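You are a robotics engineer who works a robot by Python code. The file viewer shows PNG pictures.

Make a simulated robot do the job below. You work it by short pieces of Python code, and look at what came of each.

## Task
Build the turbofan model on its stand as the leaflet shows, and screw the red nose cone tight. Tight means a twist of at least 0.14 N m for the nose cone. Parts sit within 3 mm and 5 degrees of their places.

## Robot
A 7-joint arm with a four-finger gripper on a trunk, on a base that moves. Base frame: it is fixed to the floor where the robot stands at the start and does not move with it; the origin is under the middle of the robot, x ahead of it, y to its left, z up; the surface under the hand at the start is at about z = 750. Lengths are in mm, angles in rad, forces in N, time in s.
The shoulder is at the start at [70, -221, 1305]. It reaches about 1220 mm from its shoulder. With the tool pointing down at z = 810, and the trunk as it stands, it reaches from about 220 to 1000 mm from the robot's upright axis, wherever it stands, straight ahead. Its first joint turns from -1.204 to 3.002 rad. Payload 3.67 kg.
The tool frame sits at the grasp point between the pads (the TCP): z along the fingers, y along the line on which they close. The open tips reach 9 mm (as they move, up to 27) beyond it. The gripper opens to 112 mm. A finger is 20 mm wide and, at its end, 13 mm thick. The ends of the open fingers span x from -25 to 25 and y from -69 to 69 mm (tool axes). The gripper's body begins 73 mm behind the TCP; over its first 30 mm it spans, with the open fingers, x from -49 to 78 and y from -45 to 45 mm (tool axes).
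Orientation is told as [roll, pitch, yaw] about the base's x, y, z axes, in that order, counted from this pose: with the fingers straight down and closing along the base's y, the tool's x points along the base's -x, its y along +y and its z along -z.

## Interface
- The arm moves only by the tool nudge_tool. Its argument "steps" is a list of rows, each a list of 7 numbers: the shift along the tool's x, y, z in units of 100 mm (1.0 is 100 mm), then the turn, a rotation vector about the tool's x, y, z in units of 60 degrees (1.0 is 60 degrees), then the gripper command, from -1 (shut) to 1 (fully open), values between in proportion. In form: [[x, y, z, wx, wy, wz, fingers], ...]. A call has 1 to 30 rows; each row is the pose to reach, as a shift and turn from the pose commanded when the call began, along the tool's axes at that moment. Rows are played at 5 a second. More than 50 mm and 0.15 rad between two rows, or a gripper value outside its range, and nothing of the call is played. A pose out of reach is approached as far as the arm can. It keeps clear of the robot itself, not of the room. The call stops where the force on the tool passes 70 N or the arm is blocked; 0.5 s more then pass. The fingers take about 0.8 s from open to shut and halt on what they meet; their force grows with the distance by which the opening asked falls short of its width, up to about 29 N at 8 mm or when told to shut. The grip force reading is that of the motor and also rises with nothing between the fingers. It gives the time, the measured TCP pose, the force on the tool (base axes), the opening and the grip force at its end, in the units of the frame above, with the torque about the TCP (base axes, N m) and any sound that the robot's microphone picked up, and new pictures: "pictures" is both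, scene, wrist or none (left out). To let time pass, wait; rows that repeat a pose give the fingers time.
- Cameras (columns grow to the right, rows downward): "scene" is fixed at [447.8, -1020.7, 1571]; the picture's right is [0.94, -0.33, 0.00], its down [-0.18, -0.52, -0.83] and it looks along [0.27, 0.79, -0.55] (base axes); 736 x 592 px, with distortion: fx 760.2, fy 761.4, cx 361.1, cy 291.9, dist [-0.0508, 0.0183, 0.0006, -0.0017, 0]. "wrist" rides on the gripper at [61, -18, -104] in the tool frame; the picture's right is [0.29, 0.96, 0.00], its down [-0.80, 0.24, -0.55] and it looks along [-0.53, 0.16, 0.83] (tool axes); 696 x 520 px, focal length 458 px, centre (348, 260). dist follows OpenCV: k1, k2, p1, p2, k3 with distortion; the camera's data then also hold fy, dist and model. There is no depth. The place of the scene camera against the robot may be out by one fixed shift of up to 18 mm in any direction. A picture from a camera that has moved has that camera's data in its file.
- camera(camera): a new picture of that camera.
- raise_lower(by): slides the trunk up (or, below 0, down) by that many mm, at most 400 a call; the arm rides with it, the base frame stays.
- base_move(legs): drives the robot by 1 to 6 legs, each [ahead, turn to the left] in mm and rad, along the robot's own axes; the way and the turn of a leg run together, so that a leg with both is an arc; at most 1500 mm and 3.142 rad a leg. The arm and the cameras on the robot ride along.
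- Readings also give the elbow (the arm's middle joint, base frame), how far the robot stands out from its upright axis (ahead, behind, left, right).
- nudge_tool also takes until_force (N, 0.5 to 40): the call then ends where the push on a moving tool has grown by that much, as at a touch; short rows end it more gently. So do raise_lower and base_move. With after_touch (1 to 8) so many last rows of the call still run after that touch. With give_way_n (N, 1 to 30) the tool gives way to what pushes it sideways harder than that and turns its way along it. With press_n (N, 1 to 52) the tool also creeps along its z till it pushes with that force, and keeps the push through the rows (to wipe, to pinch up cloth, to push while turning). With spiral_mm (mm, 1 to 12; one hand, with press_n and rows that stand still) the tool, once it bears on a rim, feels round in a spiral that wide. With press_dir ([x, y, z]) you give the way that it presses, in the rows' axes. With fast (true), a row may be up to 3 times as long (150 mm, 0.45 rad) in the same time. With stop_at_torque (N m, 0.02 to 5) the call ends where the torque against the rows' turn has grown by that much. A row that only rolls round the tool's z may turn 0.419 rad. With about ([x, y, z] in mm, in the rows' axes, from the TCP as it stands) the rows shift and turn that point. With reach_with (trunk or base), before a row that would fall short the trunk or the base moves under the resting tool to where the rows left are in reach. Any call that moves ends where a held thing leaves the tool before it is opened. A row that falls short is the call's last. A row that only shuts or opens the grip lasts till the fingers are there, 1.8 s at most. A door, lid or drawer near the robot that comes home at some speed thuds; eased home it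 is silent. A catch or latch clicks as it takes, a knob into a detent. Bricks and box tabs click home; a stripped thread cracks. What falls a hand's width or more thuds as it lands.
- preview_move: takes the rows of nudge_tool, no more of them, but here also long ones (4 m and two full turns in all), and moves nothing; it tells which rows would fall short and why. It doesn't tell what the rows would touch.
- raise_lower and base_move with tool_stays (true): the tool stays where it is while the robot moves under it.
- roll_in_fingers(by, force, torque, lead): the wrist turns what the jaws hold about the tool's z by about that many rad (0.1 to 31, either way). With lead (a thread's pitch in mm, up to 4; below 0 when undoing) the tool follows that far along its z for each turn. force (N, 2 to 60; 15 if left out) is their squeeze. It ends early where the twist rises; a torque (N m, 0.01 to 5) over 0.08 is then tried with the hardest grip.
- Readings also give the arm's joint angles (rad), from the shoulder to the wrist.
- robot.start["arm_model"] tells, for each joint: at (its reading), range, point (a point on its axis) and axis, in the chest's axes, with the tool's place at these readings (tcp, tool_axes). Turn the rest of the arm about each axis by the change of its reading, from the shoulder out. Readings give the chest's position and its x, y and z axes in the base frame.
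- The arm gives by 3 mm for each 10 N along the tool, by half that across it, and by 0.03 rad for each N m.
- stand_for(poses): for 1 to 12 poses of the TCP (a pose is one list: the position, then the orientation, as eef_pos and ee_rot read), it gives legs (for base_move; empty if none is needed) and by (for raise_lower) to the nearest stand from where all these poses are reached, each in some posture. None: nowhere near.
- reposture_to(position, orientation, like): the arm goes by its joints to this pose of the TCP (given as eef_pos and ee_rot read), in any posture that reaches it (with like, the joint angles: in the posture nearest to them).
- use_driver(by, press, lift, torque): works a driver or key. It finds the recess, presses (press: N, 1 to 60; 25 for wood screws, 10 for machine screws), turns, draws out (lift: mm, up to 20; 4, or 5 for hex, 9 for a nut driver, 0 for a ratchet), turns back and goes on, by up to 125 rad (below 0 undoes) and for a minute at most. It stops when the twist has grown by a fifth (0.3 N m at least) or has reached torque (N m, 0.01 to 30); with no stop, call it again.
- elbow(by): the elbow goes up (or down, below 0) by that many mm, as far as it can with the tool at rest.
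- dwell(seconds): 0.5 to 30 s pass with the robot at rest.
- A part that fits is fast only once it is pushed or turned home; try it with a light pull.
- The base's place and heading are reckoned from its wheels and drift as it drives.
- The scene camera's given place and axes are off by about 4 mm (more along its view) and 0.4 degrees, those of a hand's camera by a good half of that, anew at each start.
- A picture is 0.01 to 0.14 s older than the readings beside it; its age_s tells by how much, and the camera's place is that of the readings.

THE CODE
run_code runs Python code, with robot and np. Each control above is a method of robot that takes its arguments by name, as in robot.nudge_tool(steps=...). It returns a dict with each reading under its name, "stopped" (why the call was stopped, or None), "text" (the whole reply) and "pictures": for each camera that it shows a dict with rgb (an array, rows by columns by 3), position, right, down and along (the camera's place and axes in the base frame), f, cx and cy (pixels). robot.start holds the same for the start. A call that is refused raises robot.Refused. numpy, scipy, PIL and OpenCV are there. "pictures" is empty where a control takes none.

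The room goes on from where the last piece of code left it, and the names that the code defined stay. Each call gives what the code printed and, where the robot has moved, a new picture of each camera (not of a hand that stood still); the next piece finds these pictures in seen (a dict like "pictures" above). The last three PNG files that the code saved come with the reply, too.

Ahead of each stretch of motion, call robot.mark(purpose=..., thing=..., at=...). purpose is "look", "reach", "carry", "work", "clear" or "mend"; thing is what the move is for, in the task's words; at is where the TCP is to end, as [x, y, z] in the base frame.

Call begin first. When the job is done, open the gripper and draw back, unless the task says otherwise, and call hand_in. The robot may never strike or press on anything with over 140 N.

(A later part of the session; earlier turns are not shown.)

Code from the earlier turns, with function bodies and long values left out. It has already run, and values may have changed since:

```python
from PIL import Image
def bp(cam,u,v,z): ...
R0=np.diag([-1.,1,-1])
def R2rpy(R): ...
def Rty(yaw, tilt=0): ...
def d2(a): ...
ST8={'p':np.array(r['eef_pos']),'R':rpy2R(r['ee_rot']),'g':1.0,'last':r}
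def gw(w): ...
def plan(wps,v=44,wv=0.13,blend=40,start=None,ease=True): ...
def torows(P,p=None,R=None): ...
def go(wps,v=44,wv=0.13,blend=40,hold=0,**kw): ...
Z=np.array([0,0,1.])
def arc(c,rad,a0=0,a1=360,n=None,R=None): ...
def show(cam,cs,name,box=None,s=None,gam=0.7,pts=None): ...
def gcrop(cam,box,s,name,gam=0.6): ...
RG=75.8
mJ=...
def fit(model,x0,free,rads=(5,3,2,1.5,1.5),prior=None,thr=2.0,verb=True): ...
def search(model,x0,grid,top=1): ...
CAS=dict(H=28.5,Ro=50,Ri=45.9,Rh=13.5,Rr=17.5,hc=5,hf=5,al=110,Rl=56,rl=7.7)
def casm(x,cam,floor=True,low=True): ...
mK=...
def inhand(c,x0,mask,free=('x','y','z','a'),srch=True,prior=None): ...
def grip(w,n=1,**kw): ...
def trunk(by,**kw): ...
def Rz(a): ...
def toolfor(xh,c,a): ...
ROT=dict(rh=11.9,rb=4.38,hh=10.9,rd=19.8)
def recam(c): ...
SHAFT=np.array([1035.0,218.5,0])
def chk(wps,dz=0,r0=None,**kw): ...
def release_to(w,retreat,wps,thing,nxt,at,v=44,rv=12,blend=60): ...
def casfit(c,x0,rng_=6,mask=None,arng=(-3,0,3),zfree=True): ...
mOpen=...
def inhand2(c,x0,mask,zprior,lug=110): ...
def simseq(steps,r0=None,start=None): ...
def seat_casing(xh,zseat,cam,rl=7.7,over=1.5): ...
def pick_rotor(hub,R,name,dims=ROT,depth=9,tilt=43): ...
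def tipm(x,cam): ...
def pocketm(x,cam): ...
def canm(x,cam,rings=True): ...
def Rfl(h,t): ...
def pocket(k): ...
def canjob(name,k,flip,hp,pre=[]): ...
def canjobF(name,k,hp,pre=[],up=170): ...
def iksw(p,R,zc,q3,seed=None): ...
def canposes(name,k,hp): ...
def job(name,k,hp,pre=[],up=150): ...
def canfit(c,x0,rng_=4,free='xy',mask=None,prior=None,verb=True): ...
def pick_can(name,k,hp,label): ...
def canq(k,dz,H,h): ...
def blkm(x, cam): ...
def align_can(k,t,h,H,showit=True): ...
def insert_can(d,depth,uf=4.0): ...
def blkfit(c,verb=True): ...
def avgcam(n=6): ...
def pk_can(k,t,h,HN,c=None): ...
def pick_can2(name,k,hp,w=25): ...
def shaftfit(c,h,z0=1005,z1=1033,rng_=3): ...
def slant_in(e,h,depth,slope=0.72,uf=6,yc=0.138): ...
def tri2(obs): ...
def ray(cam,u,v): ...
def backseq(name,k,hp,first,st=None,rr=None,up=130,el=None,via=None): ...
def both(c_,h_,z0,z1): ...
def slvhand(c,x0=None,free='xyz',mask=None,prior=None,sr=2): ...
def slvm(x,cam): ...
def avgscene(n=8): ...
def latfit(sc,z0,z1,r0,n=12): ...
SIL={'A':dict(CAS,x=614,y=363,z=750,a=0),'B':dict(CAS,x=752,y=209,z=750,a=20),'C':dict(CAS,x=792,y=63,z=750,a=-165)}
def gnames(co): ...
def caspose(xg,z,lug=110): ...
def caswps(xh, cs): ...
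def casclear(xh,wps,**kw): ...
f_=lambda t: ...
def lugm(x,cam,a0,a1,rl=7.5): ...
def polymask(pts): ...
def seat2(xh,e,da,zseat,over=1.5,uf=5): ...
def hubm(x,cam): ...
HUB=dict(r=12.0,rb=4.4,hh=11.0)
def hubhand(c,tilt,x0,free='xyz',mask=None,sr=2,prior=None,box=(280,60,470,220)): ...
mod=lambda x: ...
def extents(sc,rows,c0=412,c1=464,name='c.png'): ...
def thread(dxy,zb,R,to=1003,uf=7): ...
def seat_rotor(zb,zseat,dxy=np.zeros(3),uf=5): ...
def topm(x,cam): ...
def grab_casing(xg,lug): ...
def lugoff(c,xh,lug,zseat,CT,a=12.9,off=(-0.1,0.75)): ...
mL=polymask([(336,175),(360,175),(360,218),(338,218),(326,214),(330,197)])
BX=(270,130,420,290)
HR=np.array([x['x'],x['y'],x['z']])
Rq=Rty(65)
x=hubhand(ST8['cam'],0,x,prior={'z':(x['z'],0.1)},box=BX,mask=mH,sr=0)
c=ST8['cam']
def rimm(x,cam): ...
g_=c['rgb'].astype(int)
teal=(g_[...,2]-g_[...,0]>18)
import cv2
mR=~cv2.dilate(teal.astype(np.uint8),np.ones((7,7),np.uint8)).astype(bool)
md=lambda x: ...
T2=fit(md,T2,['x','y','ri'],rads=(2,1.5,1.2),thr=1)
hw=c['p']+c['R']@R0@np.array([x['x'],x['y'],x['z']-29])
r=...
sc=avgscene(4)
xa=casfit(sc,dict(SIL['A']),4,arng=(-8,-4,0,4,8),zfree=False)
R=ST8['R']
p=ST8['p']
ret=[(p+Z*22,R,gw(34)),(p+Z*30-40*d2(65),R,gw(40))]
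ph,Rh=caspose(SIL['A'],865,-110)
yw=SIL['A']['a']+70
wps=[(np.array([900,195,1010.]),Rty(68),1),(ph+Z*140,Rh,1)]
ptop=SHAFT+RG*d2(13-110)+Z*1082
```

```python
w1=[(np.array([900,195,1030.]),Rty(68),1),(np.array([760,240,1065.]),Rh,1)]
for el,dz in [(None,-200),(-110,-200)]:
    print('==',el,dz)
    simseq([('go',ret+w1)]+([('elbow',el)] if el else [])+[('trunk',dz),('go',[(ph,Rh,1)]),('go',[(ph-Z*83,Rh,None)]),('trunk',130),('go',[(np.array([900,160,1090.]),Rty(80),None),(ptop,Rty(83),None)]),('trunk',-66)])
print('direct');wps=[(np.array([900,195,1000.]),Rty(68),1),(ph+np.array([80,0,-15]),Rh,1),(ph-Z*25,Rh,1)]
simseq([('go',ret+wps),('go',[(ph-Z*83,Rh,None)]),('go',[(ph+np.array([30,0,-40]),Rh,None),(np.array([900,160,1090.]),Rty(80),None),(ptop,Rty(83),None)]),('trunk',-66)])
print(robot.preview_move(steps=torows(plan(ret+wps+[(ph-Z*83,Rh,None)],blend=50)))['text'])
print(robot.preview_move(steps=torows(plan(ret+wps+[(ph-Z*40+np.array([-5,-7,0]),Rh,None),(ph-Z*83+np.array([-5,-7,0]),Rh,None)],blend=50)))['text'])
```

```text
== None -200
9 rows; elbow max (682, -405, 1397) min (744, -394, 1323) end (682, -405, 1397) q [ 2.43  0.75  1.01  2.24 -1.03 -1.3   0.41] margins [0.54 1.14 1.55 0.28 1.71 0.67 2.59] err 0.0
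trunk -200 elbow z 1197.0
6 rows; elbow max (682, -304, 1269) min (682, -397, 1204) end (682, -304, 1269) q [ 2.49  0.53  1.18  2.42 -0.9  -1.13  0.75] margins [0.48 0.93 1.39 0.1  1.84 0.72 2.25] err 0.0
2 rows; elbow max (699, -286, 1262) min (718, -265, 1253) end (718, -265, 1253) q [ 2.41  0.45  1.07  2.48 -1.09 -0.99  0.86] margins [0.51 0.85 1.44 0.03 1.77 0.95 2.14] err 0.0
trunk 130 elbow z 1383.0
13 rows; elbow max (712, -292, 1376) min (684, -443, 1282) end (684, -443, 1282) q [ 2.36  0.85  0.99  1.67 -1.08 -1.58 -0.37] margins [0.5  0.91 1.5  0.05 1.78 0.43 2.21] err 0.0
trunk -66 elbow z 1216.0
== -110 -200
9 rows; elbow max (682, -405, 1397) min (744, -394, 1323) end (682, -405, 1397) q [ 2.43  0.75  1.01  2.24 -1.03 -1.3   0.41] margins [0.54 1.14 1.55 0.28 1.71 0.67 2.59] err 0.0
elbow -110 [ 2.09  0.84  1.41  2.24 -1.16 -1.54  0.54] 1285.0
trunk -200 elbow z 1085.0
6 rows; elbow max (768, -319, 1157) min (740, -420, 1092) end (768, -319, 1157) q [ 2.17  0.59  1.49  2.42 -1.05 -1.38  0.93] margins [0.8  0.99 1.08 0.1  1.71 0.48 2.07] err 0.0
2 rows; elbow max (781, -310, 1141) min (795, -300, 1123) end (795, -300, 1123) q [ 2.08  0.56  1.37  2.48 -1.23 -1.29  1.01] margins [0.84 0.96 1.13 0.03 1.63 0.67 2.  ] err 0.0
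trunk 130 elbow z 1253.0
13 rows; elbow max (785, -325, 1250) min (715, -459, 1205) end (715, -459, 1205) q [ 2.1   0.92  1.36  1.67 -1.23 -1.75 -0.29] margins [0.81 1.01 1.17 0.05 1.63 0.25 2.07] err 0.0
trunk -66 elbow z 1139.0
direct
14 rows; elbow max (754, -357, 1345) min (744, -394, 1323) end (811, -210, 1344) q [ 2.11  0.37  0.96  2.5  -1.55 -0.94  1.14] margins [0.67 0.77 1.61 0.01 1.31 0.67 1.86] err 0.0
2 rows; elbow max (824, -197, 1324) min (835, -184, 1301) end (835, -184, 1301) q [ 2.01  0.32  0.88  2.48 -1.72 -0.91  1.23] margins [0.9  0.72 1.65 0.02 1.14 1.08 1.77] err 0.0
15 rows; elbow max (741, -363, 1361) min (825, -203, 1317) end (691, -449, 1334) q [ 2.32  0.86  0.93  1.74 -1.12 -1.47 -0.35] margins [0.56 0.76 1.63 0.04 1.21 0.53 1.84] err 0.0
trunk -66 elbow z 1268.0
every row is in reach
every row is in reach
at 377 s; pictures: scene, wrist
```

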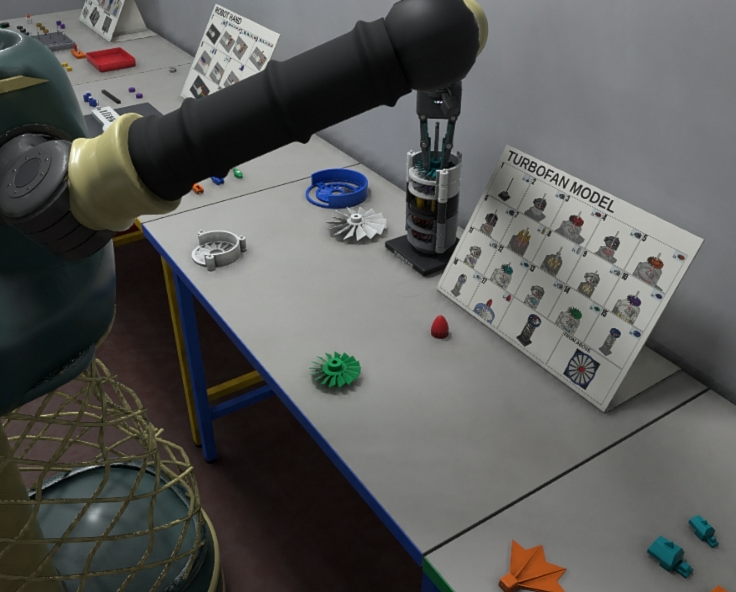

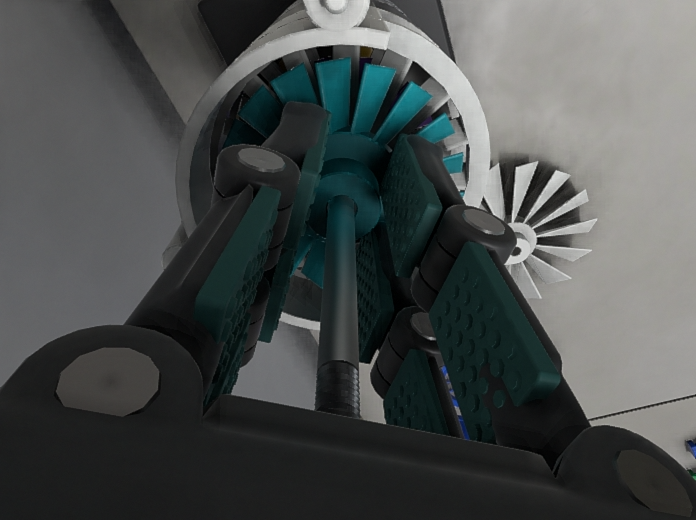

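```python
wps=[(np.array([900,195,1000.]),Rty(68),1),(ph+np.array([85,0,5]),Rh,1),(ph-Z*22,Rh,1)]
r=release_to(33,ret,wps,"teal rotor","silver casing",ph-Z*83,rv=11,blend=50)
c=ST8['cam']=avgcam(2)
xg=casfit(c,SIL['A'],6,mask=mOpen,arng=(-3,0,3));show(c,casm(xg,c),'a.png',gam=1.2)
pg_,Rg_=caspose(xg,782,-110);print(pg_)
print(robot.preview_move(steps=torows(plan([(pg_+Z*40,Rg_,None),(pg_,Rg_,None)],v=10)))['text']);o=chk([(pg_+Z*40,Rg_,None),(pg_,Rg_,None)],v=10)
```

```text
t 377.5 p [1035.15  219.15  977.1 ] rpy [ 0.19 -0.09 64.76] inn [-0.4   1.02  1.88] [-0.02  0.1  -0.13] F [0.6, 0.6, 0.3] T [0.0, -0.03, -0.02] w 33.2 ff 0.0 elb [822.0, -195.5, 1317.4] q [2.171, 0.735, 0.899, 1.71, -1.157, -1.292, 0.038] sh 1106.4
   > mean force: [0.22, -0.07, 0.48]
t 381.7 p [584.96 287.86 843.34] rpy [-0.08 -0.03 70.28] inn [-1.64 -2.49  0.48] [-0.01 -0.24  0.21] F [0.0, 0.8, -0.2] T [0.01, -0.02, -0.02] w 111.8 ff 0.0 elb [832.5, -5.5, 1354.8] q [2.135, 0.361, 0.946, 2.508, -1.548, -0.925, 1.145] sh 1106.8
search [(974, [2.0, 5.0, 0.0]), (882, [3.0, 5.0, 0.0]), (880, [2.0, 5.0, -3.0])]
{'x': (614.17, 0.03), 'y': (366.16, 0.06), 'z': (749.65, 0.08), 'a': (-0.64, 0.06)} n 295 / 309 med 0.21
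[587.45 295.22 782.  ]
every row is in reach
8 rows; elbow max (809, -204, 1350) min (834, -177, 1306) end (834, -177, 1306) q [ 2.02  0.31  0.88  2.46 -1.71 -0.9   1.24] margins [0.84 0.71 1.62 0.01 1.15 1.09 1.76] err 0.0
at 382 s; pictures: scene, wrist, a.png
```

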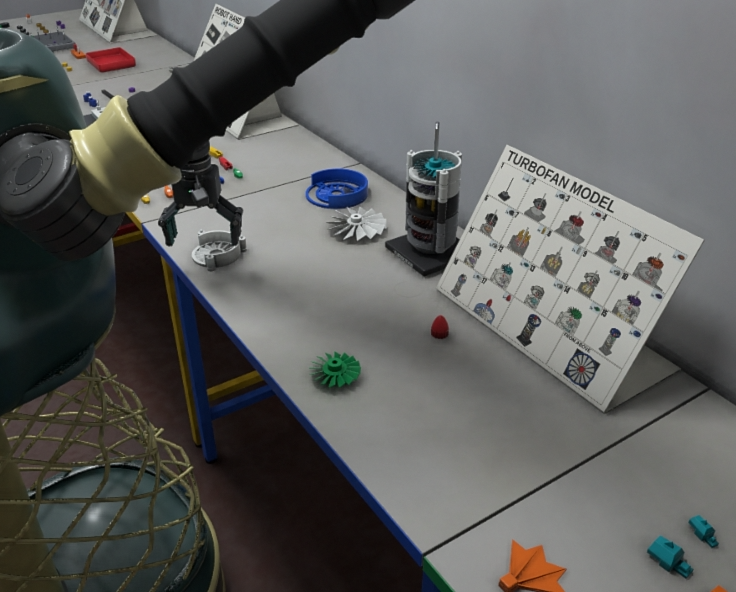

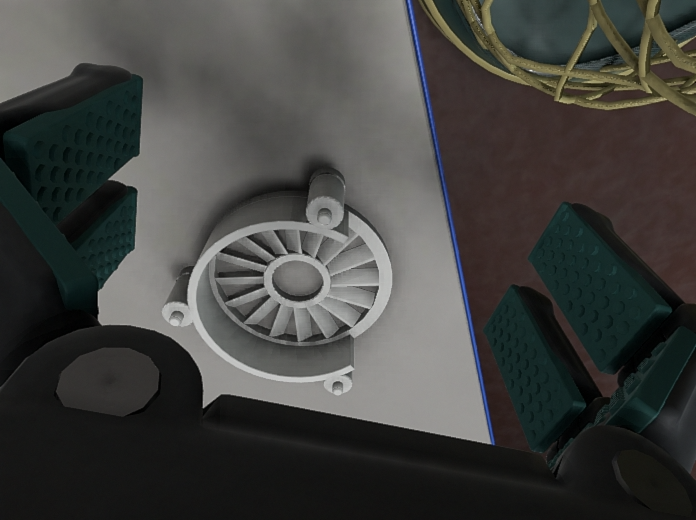

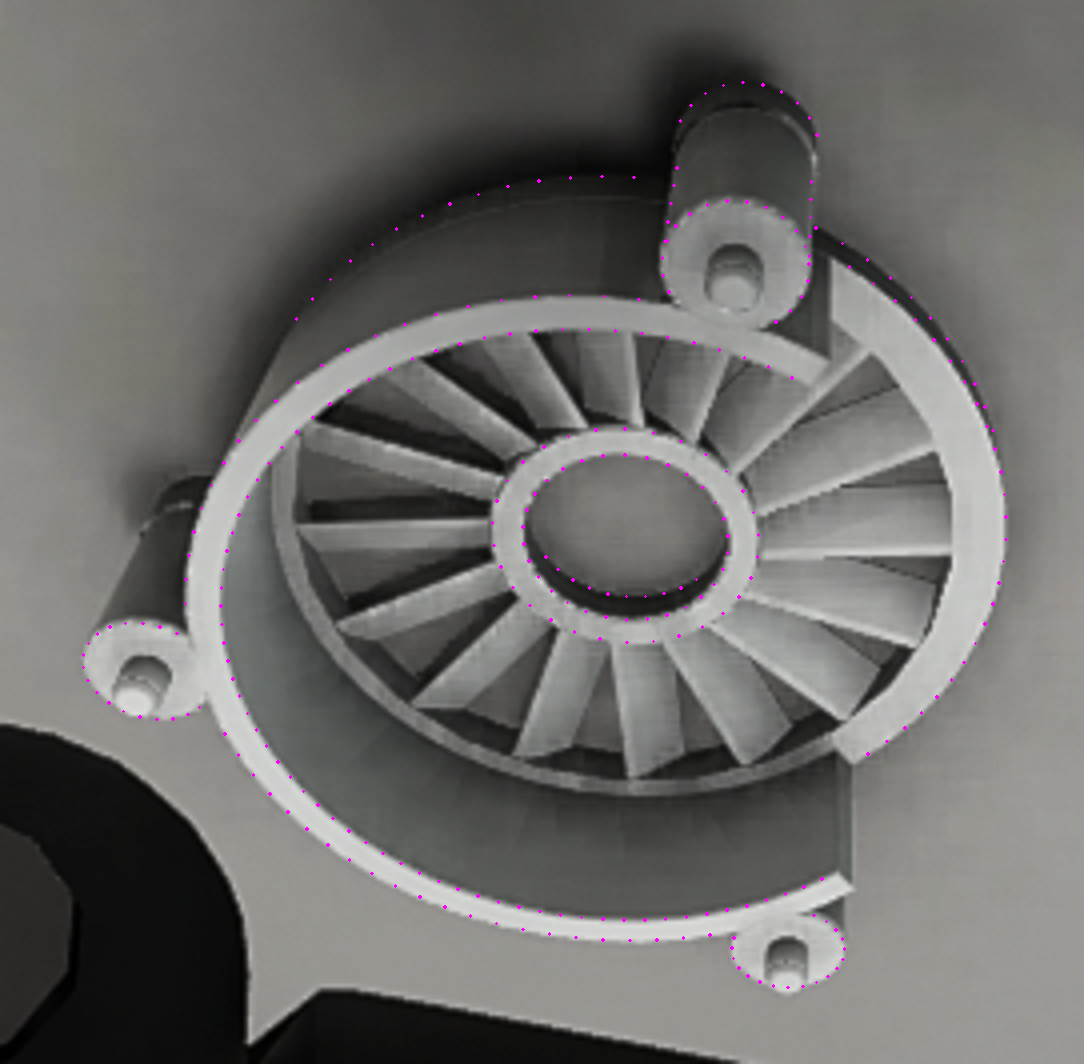

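```python
robot.mark(purpose="reach",thing="silver casing",at=pg_.tolist())
r=go([(pg_+Z*34,Rg_,gw(33))],v=8)
c=ST8['cam']=avgcam(2)
x2=fit(lambda x:[(c,casm(x,c),mJ)],xg,list('xya'),rads=(4,3,2,1.5,1.2),thr=1.2);print('shift',x2['x']-xg['x'],x2['y']-xg['y'],x2['a']-xg['a'])
show(c,casm(x2,c),'c.png',box=(180,90,460,430),s=3,gam=1)
pg_,Rg_=caspose(x2,782,-110)
r=go([(pg_+Z*24,Rg_,gw(33)),(pg_,Rg_,gw(33))],v=6,blend=4,until_force=3)
lug=-110
x0=dict(CAS,x=RG,y=0,z=750-ST8['p'][2],a=180-lug,rx=0,ry=0)
ST8['cam']=avgcam(2);x,cv=inhand(ST8['cam'],x0,mJ,prior={'z':(750-ST8['p'][2],0.1)});show(cv,casm(x,cv),'b.png',box=(180,90,460,430),s=3,gam=1)
L=np.array([x['x'],x['y'],0])+56*d2(x['a']+lug);print('lug in hand',L)
if r['stopped'] or abs(L[0]-19.8)>1.3 or abs(L[1])>2.0: print('NOT GRIPPED')
else:
    r=grip(None)
    ST8['cam']=avgcam(3);xh,cv=inhand2(ST8['cam'],CAS,mK,-(ST8['p'][2]-750),lug);print(xh);show(cv,casm(xh,cv),'a.png',box=(220,150,420,430),s=3.5,gam=1)
```

```text
t 383.1 p [587.49 294.65 815.53] rpy [-0.   0.  69.4] inn [ 0.11 -1.3  -1.07] [-0.01 -0.    0.14] F [-0.1, 0.4, -0.9] T [-0.01, 0.02, 0.02] w 32.6 ff 0.2 elb [842.7, 13.3, 1333.2] q [2.082, 0.33, 0.915, 2.48, -1.616, -0.909, 1.192] sh 1106.9
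{'x': (613.33, 0.05), 'y': (365.76, 0.04), 'a': (-0.26, 0.08)} n 125 / 309 med 0.29
shift -0.8385421866001934 -0.3994501684166494 0.3873756454221907
t 385.1 p [586.89 294.51 782.28] rpy [-0.01 -0.01 69.8 ] inn [-0.6  -0.4   0.81] [ 0.05 -0.05  0.23] F [0.1, 0.3, -0.3] T [0.0, 0.0, -0.03] w 32.6 ff 0.0 elb [848.3, 30.6, 1306.3] q [2.026, 0.305, 0.874, 2.466, -1.709, -0.897, 1.234] sh 1106.6
search [(389, [-0.5, -0.5, np.float64(0.0), -1.0]), (386, [-0.5, 0.0, np.float64(0.0), 0.0]), (385, [0.0, -0.5, np.float64(0.0), -1.0])]
{'x': (75.33, 0.08), 'y': (-0.31, 0.06), 'z': (-32.26, 0.09), 'a': (289.31, 0.09)} n 121 / 309 med 0.33
lug in hand [19.34  0.36  0.  ]
t 386.0 p [586.84 294.41 782.37] rpy [-0.01 -0.03 69.83] inn [-0.16 -0.35  0.34] [ 0.05 -0.03  0.18] F [0.4, 1.0, 0.3] T [0.01, 0.01, -0.05] w 16.0 ff 29.3 elb [854.9, 31.5, 1305.0] q [2.026, 0.307, 0.874, 2.466, -1.709, -0.897, 1.232] sh 1106.6
   > mean force: [-0.18, 0.04, 0.09]
search [(220, [-0.2, -0.5, np.float64(0.5)]), (218, [-0.2, 0.0, np.float64(0.5)]), (216, [0.0, 0.0, np.float64(0.0)])]
{'lx': (19.5, 0.21), 'ly': (0.2, 0.1), 'z': (-32.12, 0.22), 'a': (289.41, 0.12)} n 70 / 309 med 0.4
{'H': 29, 'Ro': 50, 'Ri': 45.9, 'Rh': 13.5, 'Rr': 17.5, 'hc': 5, 'hf': 5, 'al': 110, 'Rl': 56, 'rl': 7.7, 'lx': 19.498608870973687, 'ly': 0.2006325314832057, 'z': -32.118792020142976, 'a': 289.40975315023417, 'rx': 0, 'ry': 0, 'x': np.float64(75.49563736723225), 'y': np.float64(-0.37625531654809985)}
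at 386 s; pictures: scene, wrist, c.png, b.png, a.png
```

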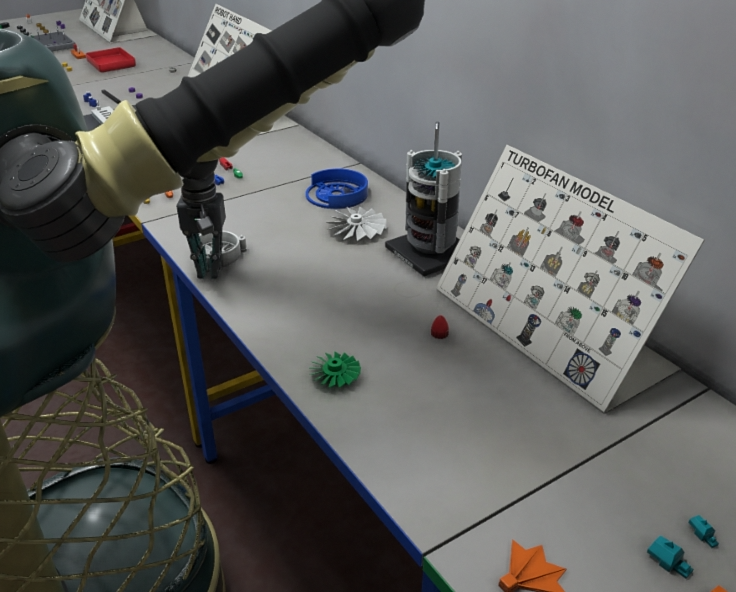

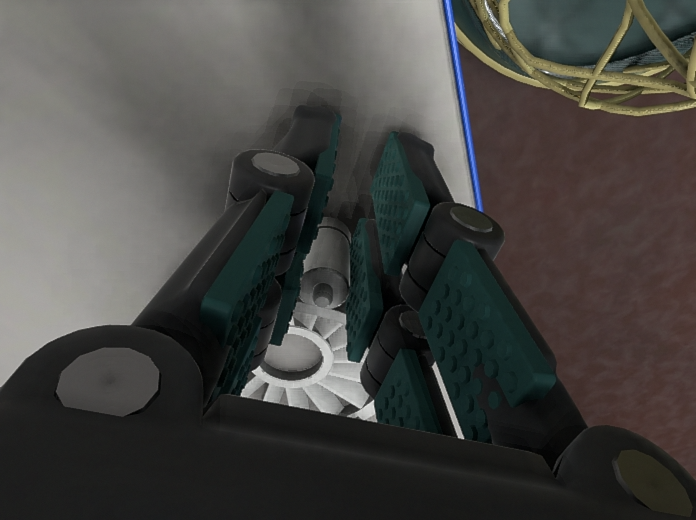

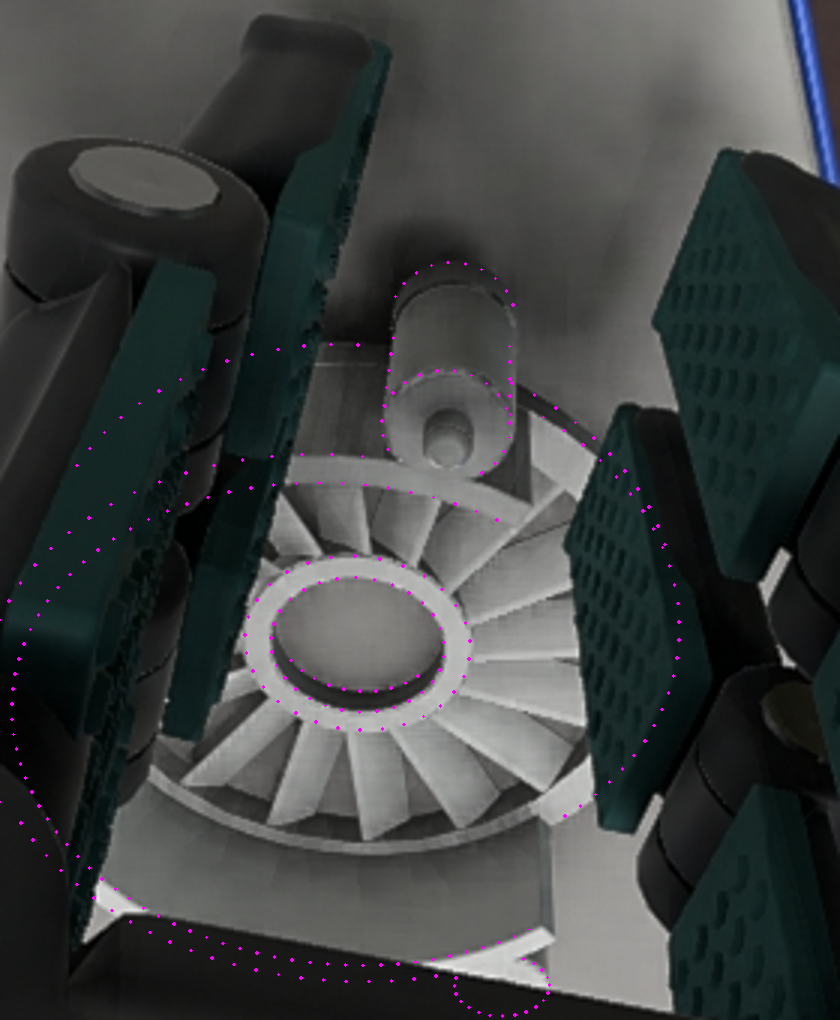

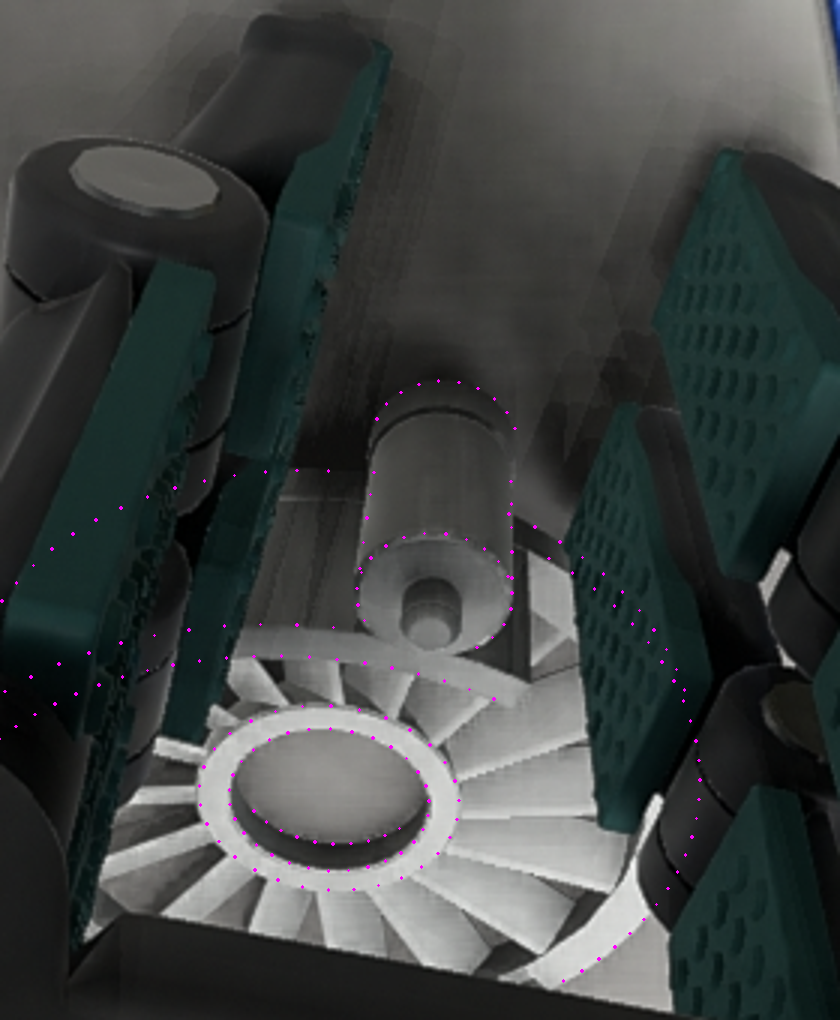

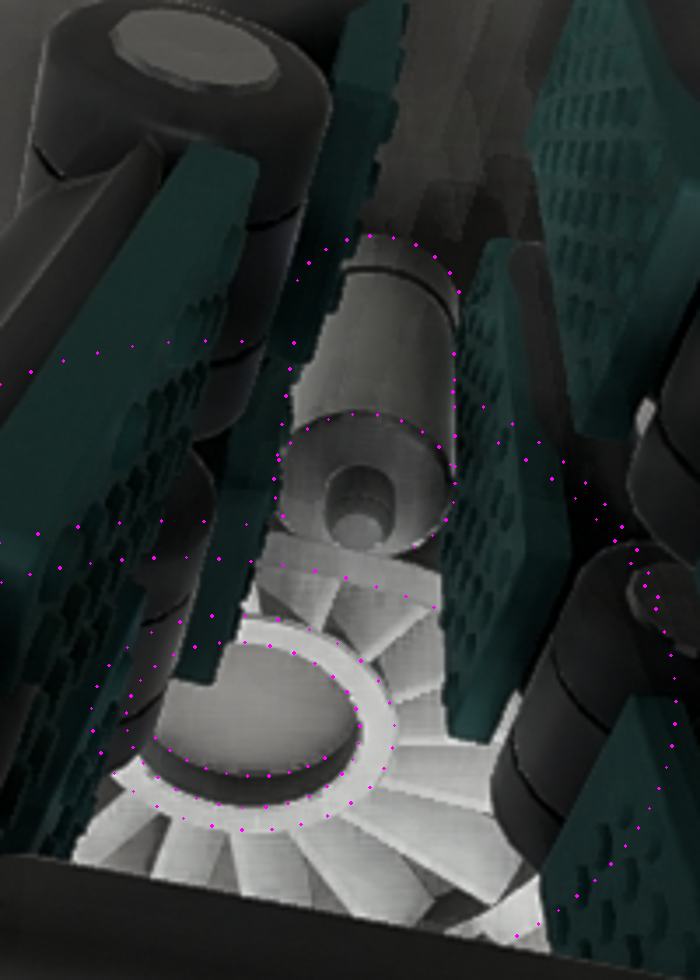

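```python
xh['a']-=360;yq=12.9-xh['a'];CT=np.array([1034.7,219.2,0])
pq,Rq=toolfor(xh,CT+Z*1050,12.9);print(pq,yq)
robot.mark(purpose="carry",thing="silver casing",at=(pq-Z*91).tolist())
trunk(60)
wps=caswps(xh,[([740,330,880],74),([905,250,1060],81),([990,226,1058],yq),(CT+Z*1050,yq)])
casclear(xh,wps,blend=45);o=chk(wps,blend=45)
r=go(wps,blend=45)
if not r['stopped'] and np.linalg.norm(np.array(r['eef_pos'])-pq)<4:
    r=trunk(-66)
c=ST8['cam']=avgcam(4)
e=lugoff(c,xh,-110,958.8,CT)
```

```text
[1025.77  144.23 1082.12] 83.49024684976584
t 387.3 p [586.91 294.13 842.15] rpy [-0.02 -0.03 69.85] inn [ 0.27 -0.98 -0.81] [-0.01 -0.03  0.11] F [0.1, 0.2, -0.3] T [-0.02, 0.02, 0.01] w 16.0 ff 28.1 elb [855.8, 28.4, 1364.2] q [2.018, 0.309, 0.876, 2.466, -1.714, -0.904, 1.236] sh 1168.9
dist,z [(92, 1059), (50, 1058), (18, 1053), (1, 1050)]
14 rows; elbow max (714, -410, 1416) min (828, -203, 1376) end (699, -447, 1389) q [ 2.29  0.86  0.85  1.78 -1.15 -1.36 -0.35] margins [0.59 0.75 1.7  0.06 1.19 0.65 1.85] err 0.0
t 390.7 p [1025.94  144.15 1081.73] rpy [ 0.01  0.04 83.55] inn [ 0.25 -0.12 -0.56] [-0.25  0.07  0.34] F [-0.5, -0.6, -0.1] T [-0.03, -0.01, -0.01] w 16.0 ff 29.2 elb [784.7, -259.7, 1388.4] q [2.295, 0.85, 0.845, 1.772, -1.147, -1.365, -0.356] sh 1166.6
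t 392.0 p [1026.44  144.52 1015.82] rpy [ 0.01  0.08 83.57] inn [1.12 0.82 0.21] [-0.21  0.03  0.18] F [0.4, -0.9, -0.4] T [-0.05, 0.0, -0.01] w 16.0 ff 29.0 elb [786.3, -262.8, 1323.4] q [2.292, 0.852, 0.85, 1.772, -1.148, -1.368, -0.354] sh 1100.4
{'x': (1028.65, 0.06), 'y': (163.96, 0.06)} n 30 / 48 med 0.28
search [(97, [np.float64(-1.2), np.float64(-1.2)]), (93, [np.float64(-1.5), np.float64(-1.5)]), (92, [np.float64(-1.2), np.float64(-1.5)])]
{'x': (1026.67, 0.06), 'y': (162.16, 0.07)} n 30 / 48 med 0.2
held lug refit [ 0.21 -0.28  0.  ] lower lug - held lug (hand) [ -2.     1.78 -53.57]
search [(74, [-0.0]), (74, [-0.3]), (72, [0.3])]
{'s': (0.05, 0.04), 'r': (3.92, 0.04)} n 24 / 32 med 0.18
shaft in hand axes [74.48 -0.38]
centre lateral offset 0.05809935800040089 turn -1.7583870427357895 turn by yaw -0.23462721815550047
at 392 s; pictures: scene, wrist, a.png, b.png
```

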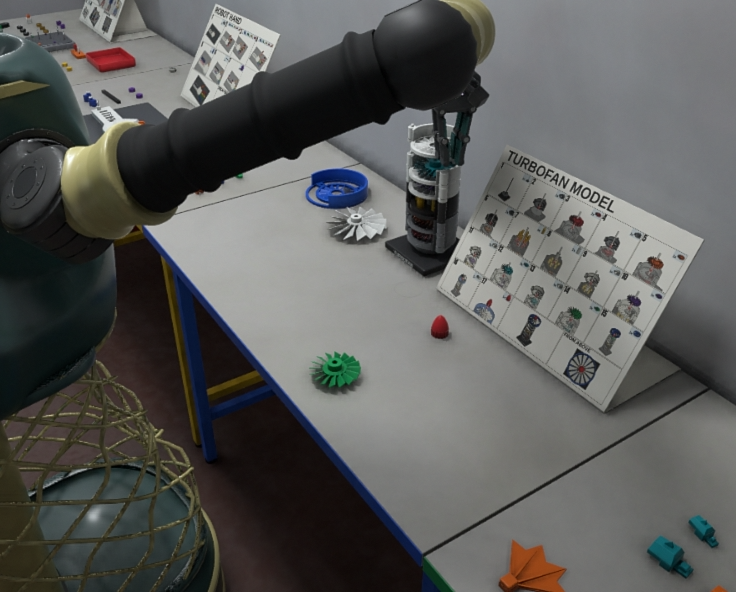

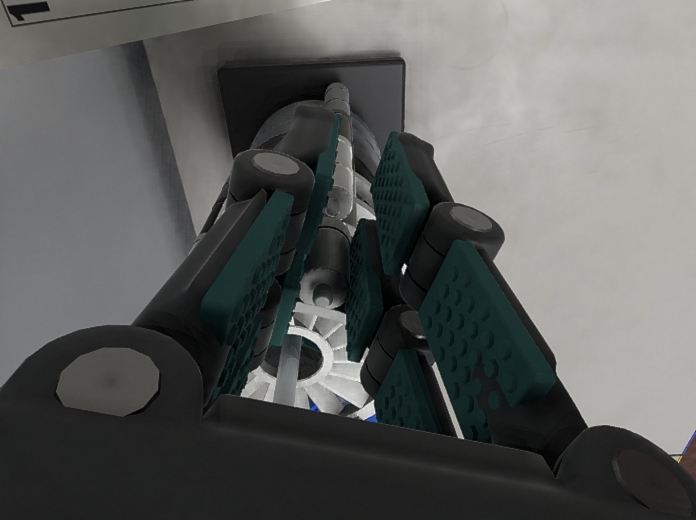

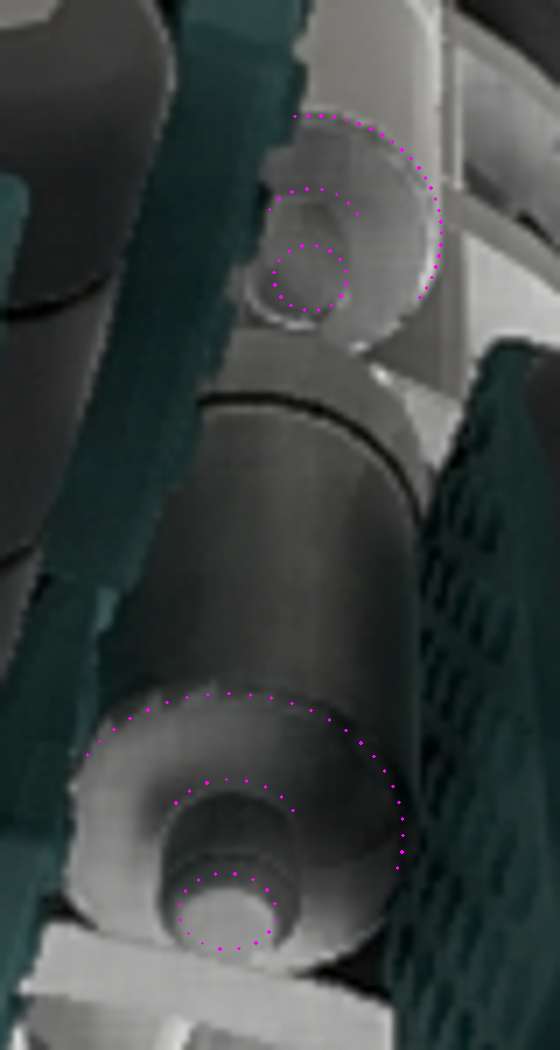

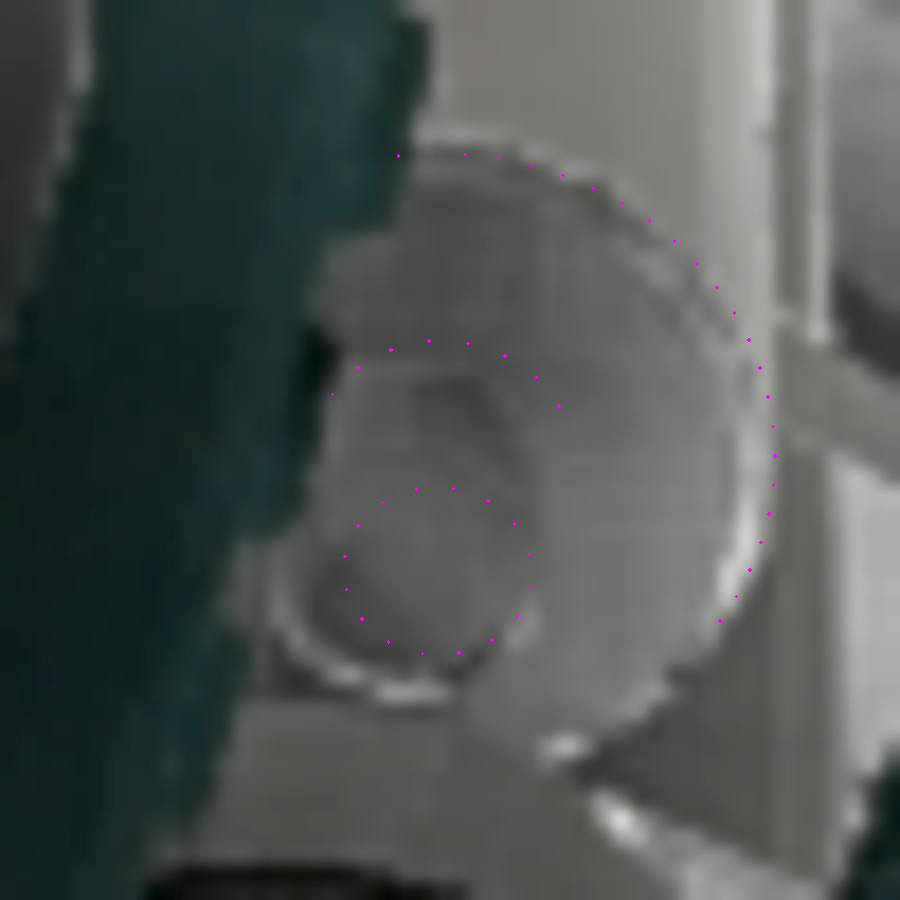

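```python
yaw=np.degrees(R2rpy(c['R']))[2]
L0=bp(c,310+(438-35)/18-.5,178+(570+32)/18-.5,958.8+5.3)
md=lambda x:[(c,lugm(x,c,-120,10),mL)]
yb=fit(md,dict(x=L0[0],y=L0[1],z=958.8,hp=5.3,rp=2.0,rl=7.25),['x','y'],rads=(0.9,0.7),thr=0.7)
Lc=np.array([yb['x'],yb['y'],958.8])
show(c,lugm(yb,c,-120,10)+[arc(Lc+Z*4.3,2.9,n=24),arc(Lc-Z*0.6,7.9,n=40)],'b.png',box=(310,178,360,228),s=18,gam=0.8)
lh=Rz(-yaw)@(Lc-c['p']);print('lower lug in hand',lh,'held',xh['lx'],xh['ly'],'centre',xh['x'],xh['y'])
```

```text
{'x': (1027.43, 0.06), 'y': (162.85, 0.06)} n 28 / 48 med 0.16
lower lug in hand [ 18.33   1.02 -57.02] held 19.498608870973687 0.2006325314832057 centre 75.49563736723225 -0.37625531654809985
at 392 s; pictures: b.png
```

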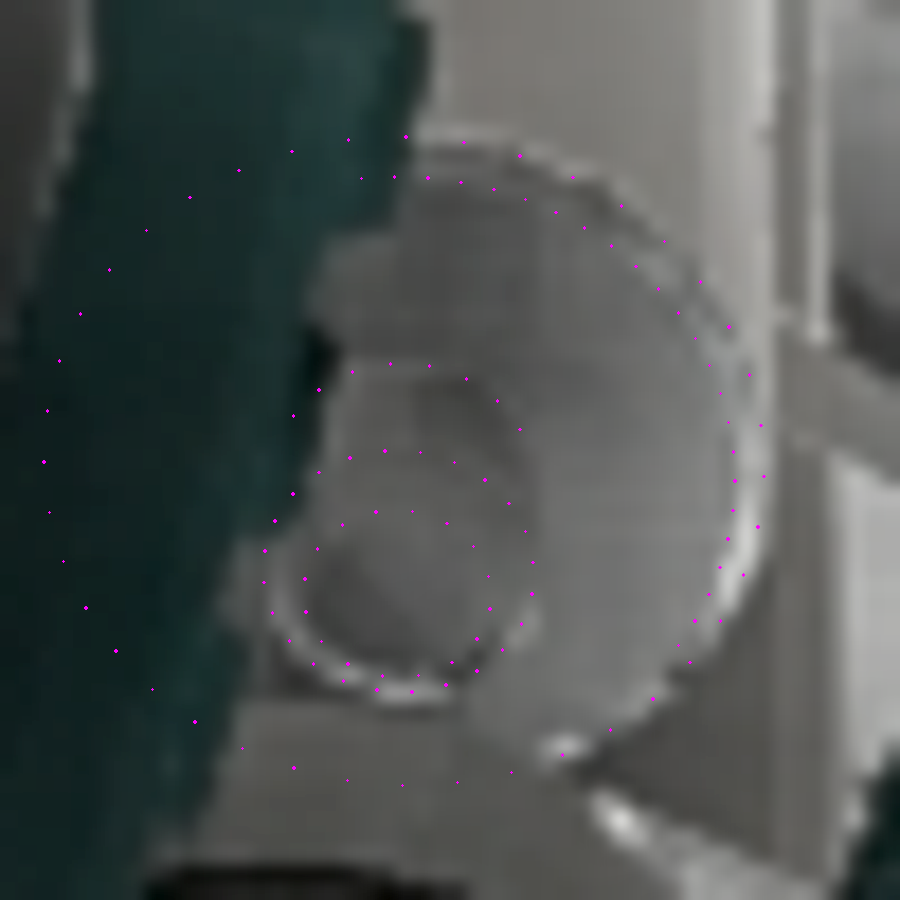

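```python
r=seat2(xh,(-1.15,0.85),-0.6,958.6,over=2.0)
```

```text
t 395.0 p [1025.26  143.84  991.55] rpy [ 0.09 -0.09 82.76] inn [0.   0.35 2.84] [ 0.1   0.08 -0.22] F [0.2, -0.2, 1.6] T [-0.06, 0.02, 0.0] w 16.0 ff 28.5 elb [789.7, -264.3, 1315.8] q [2.278, 0.853, 0.827, 1.789, -1.164, -1.325, -0.33] sh 1100.3
   > stopped in row 11: the force on the tool changed by as much as was asked; the commanded pose now lies on the row's line, as far along as the tool got
above seat [0.   0.35 0.83]
at 395 s; pictures: scene, wrist, b.png, c.png
```

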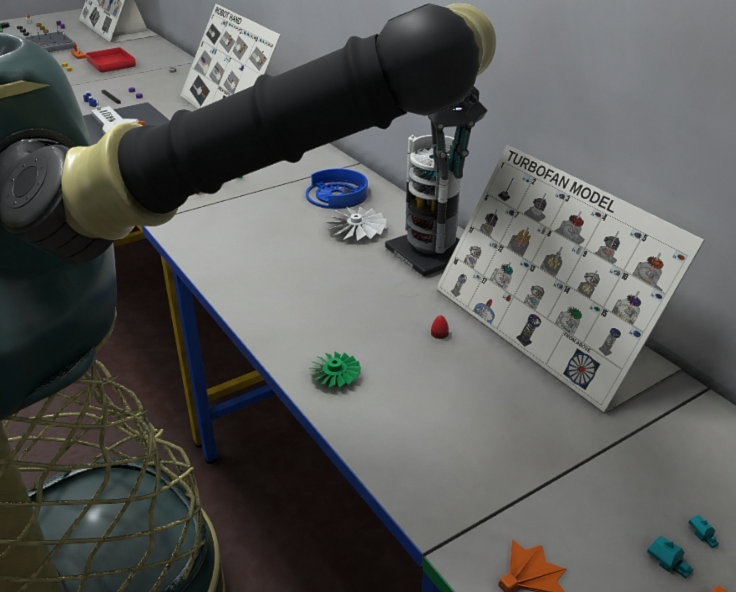

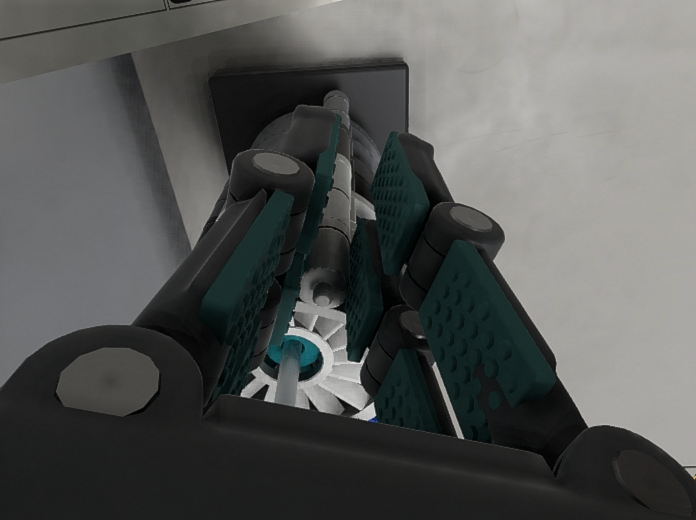

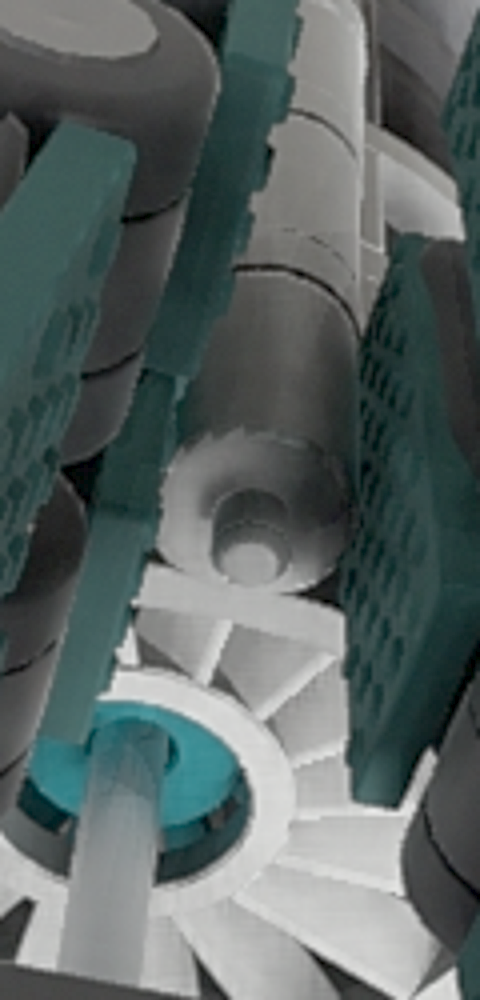

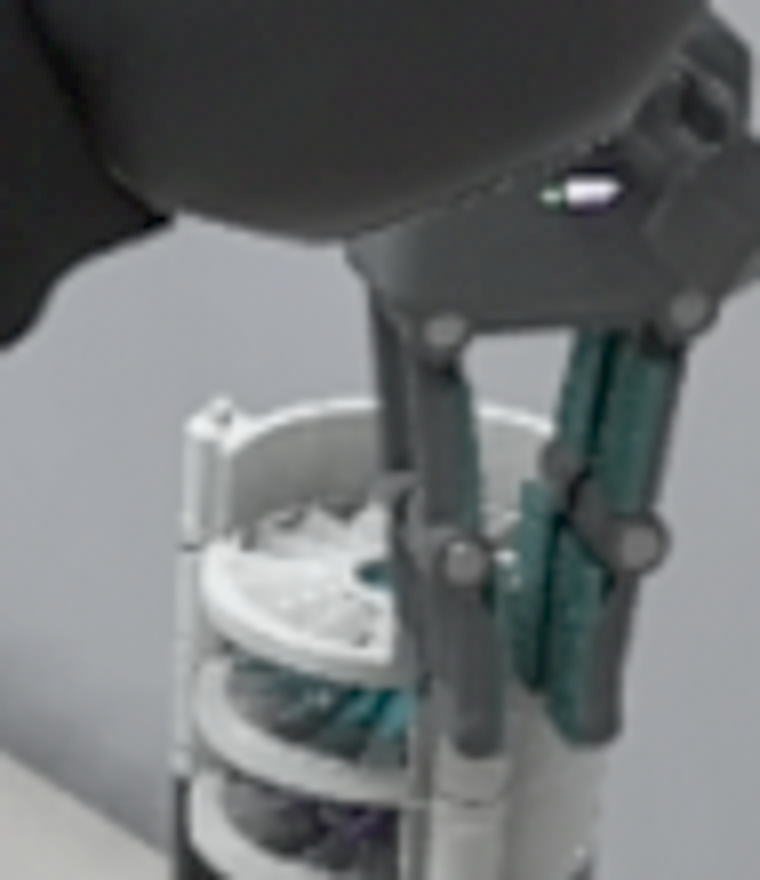

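```python
print(ROT, HUB if 'HUB' in globals() else None, BX)
sc=avgscene(10);Image.fromarray(sc['rgb']).resize((1472,1184),Image.BICUBIC).save('a.png')
```

```text
{'rh': 11.9, 'rb': 4.38, 'hh': 10.9, 'rd': 19.8} {'r': 12.0, 'rb': 4.4, 'hh': 11.0} (270, 130, 420, 290)
at 395 s; pictures: a.png
```

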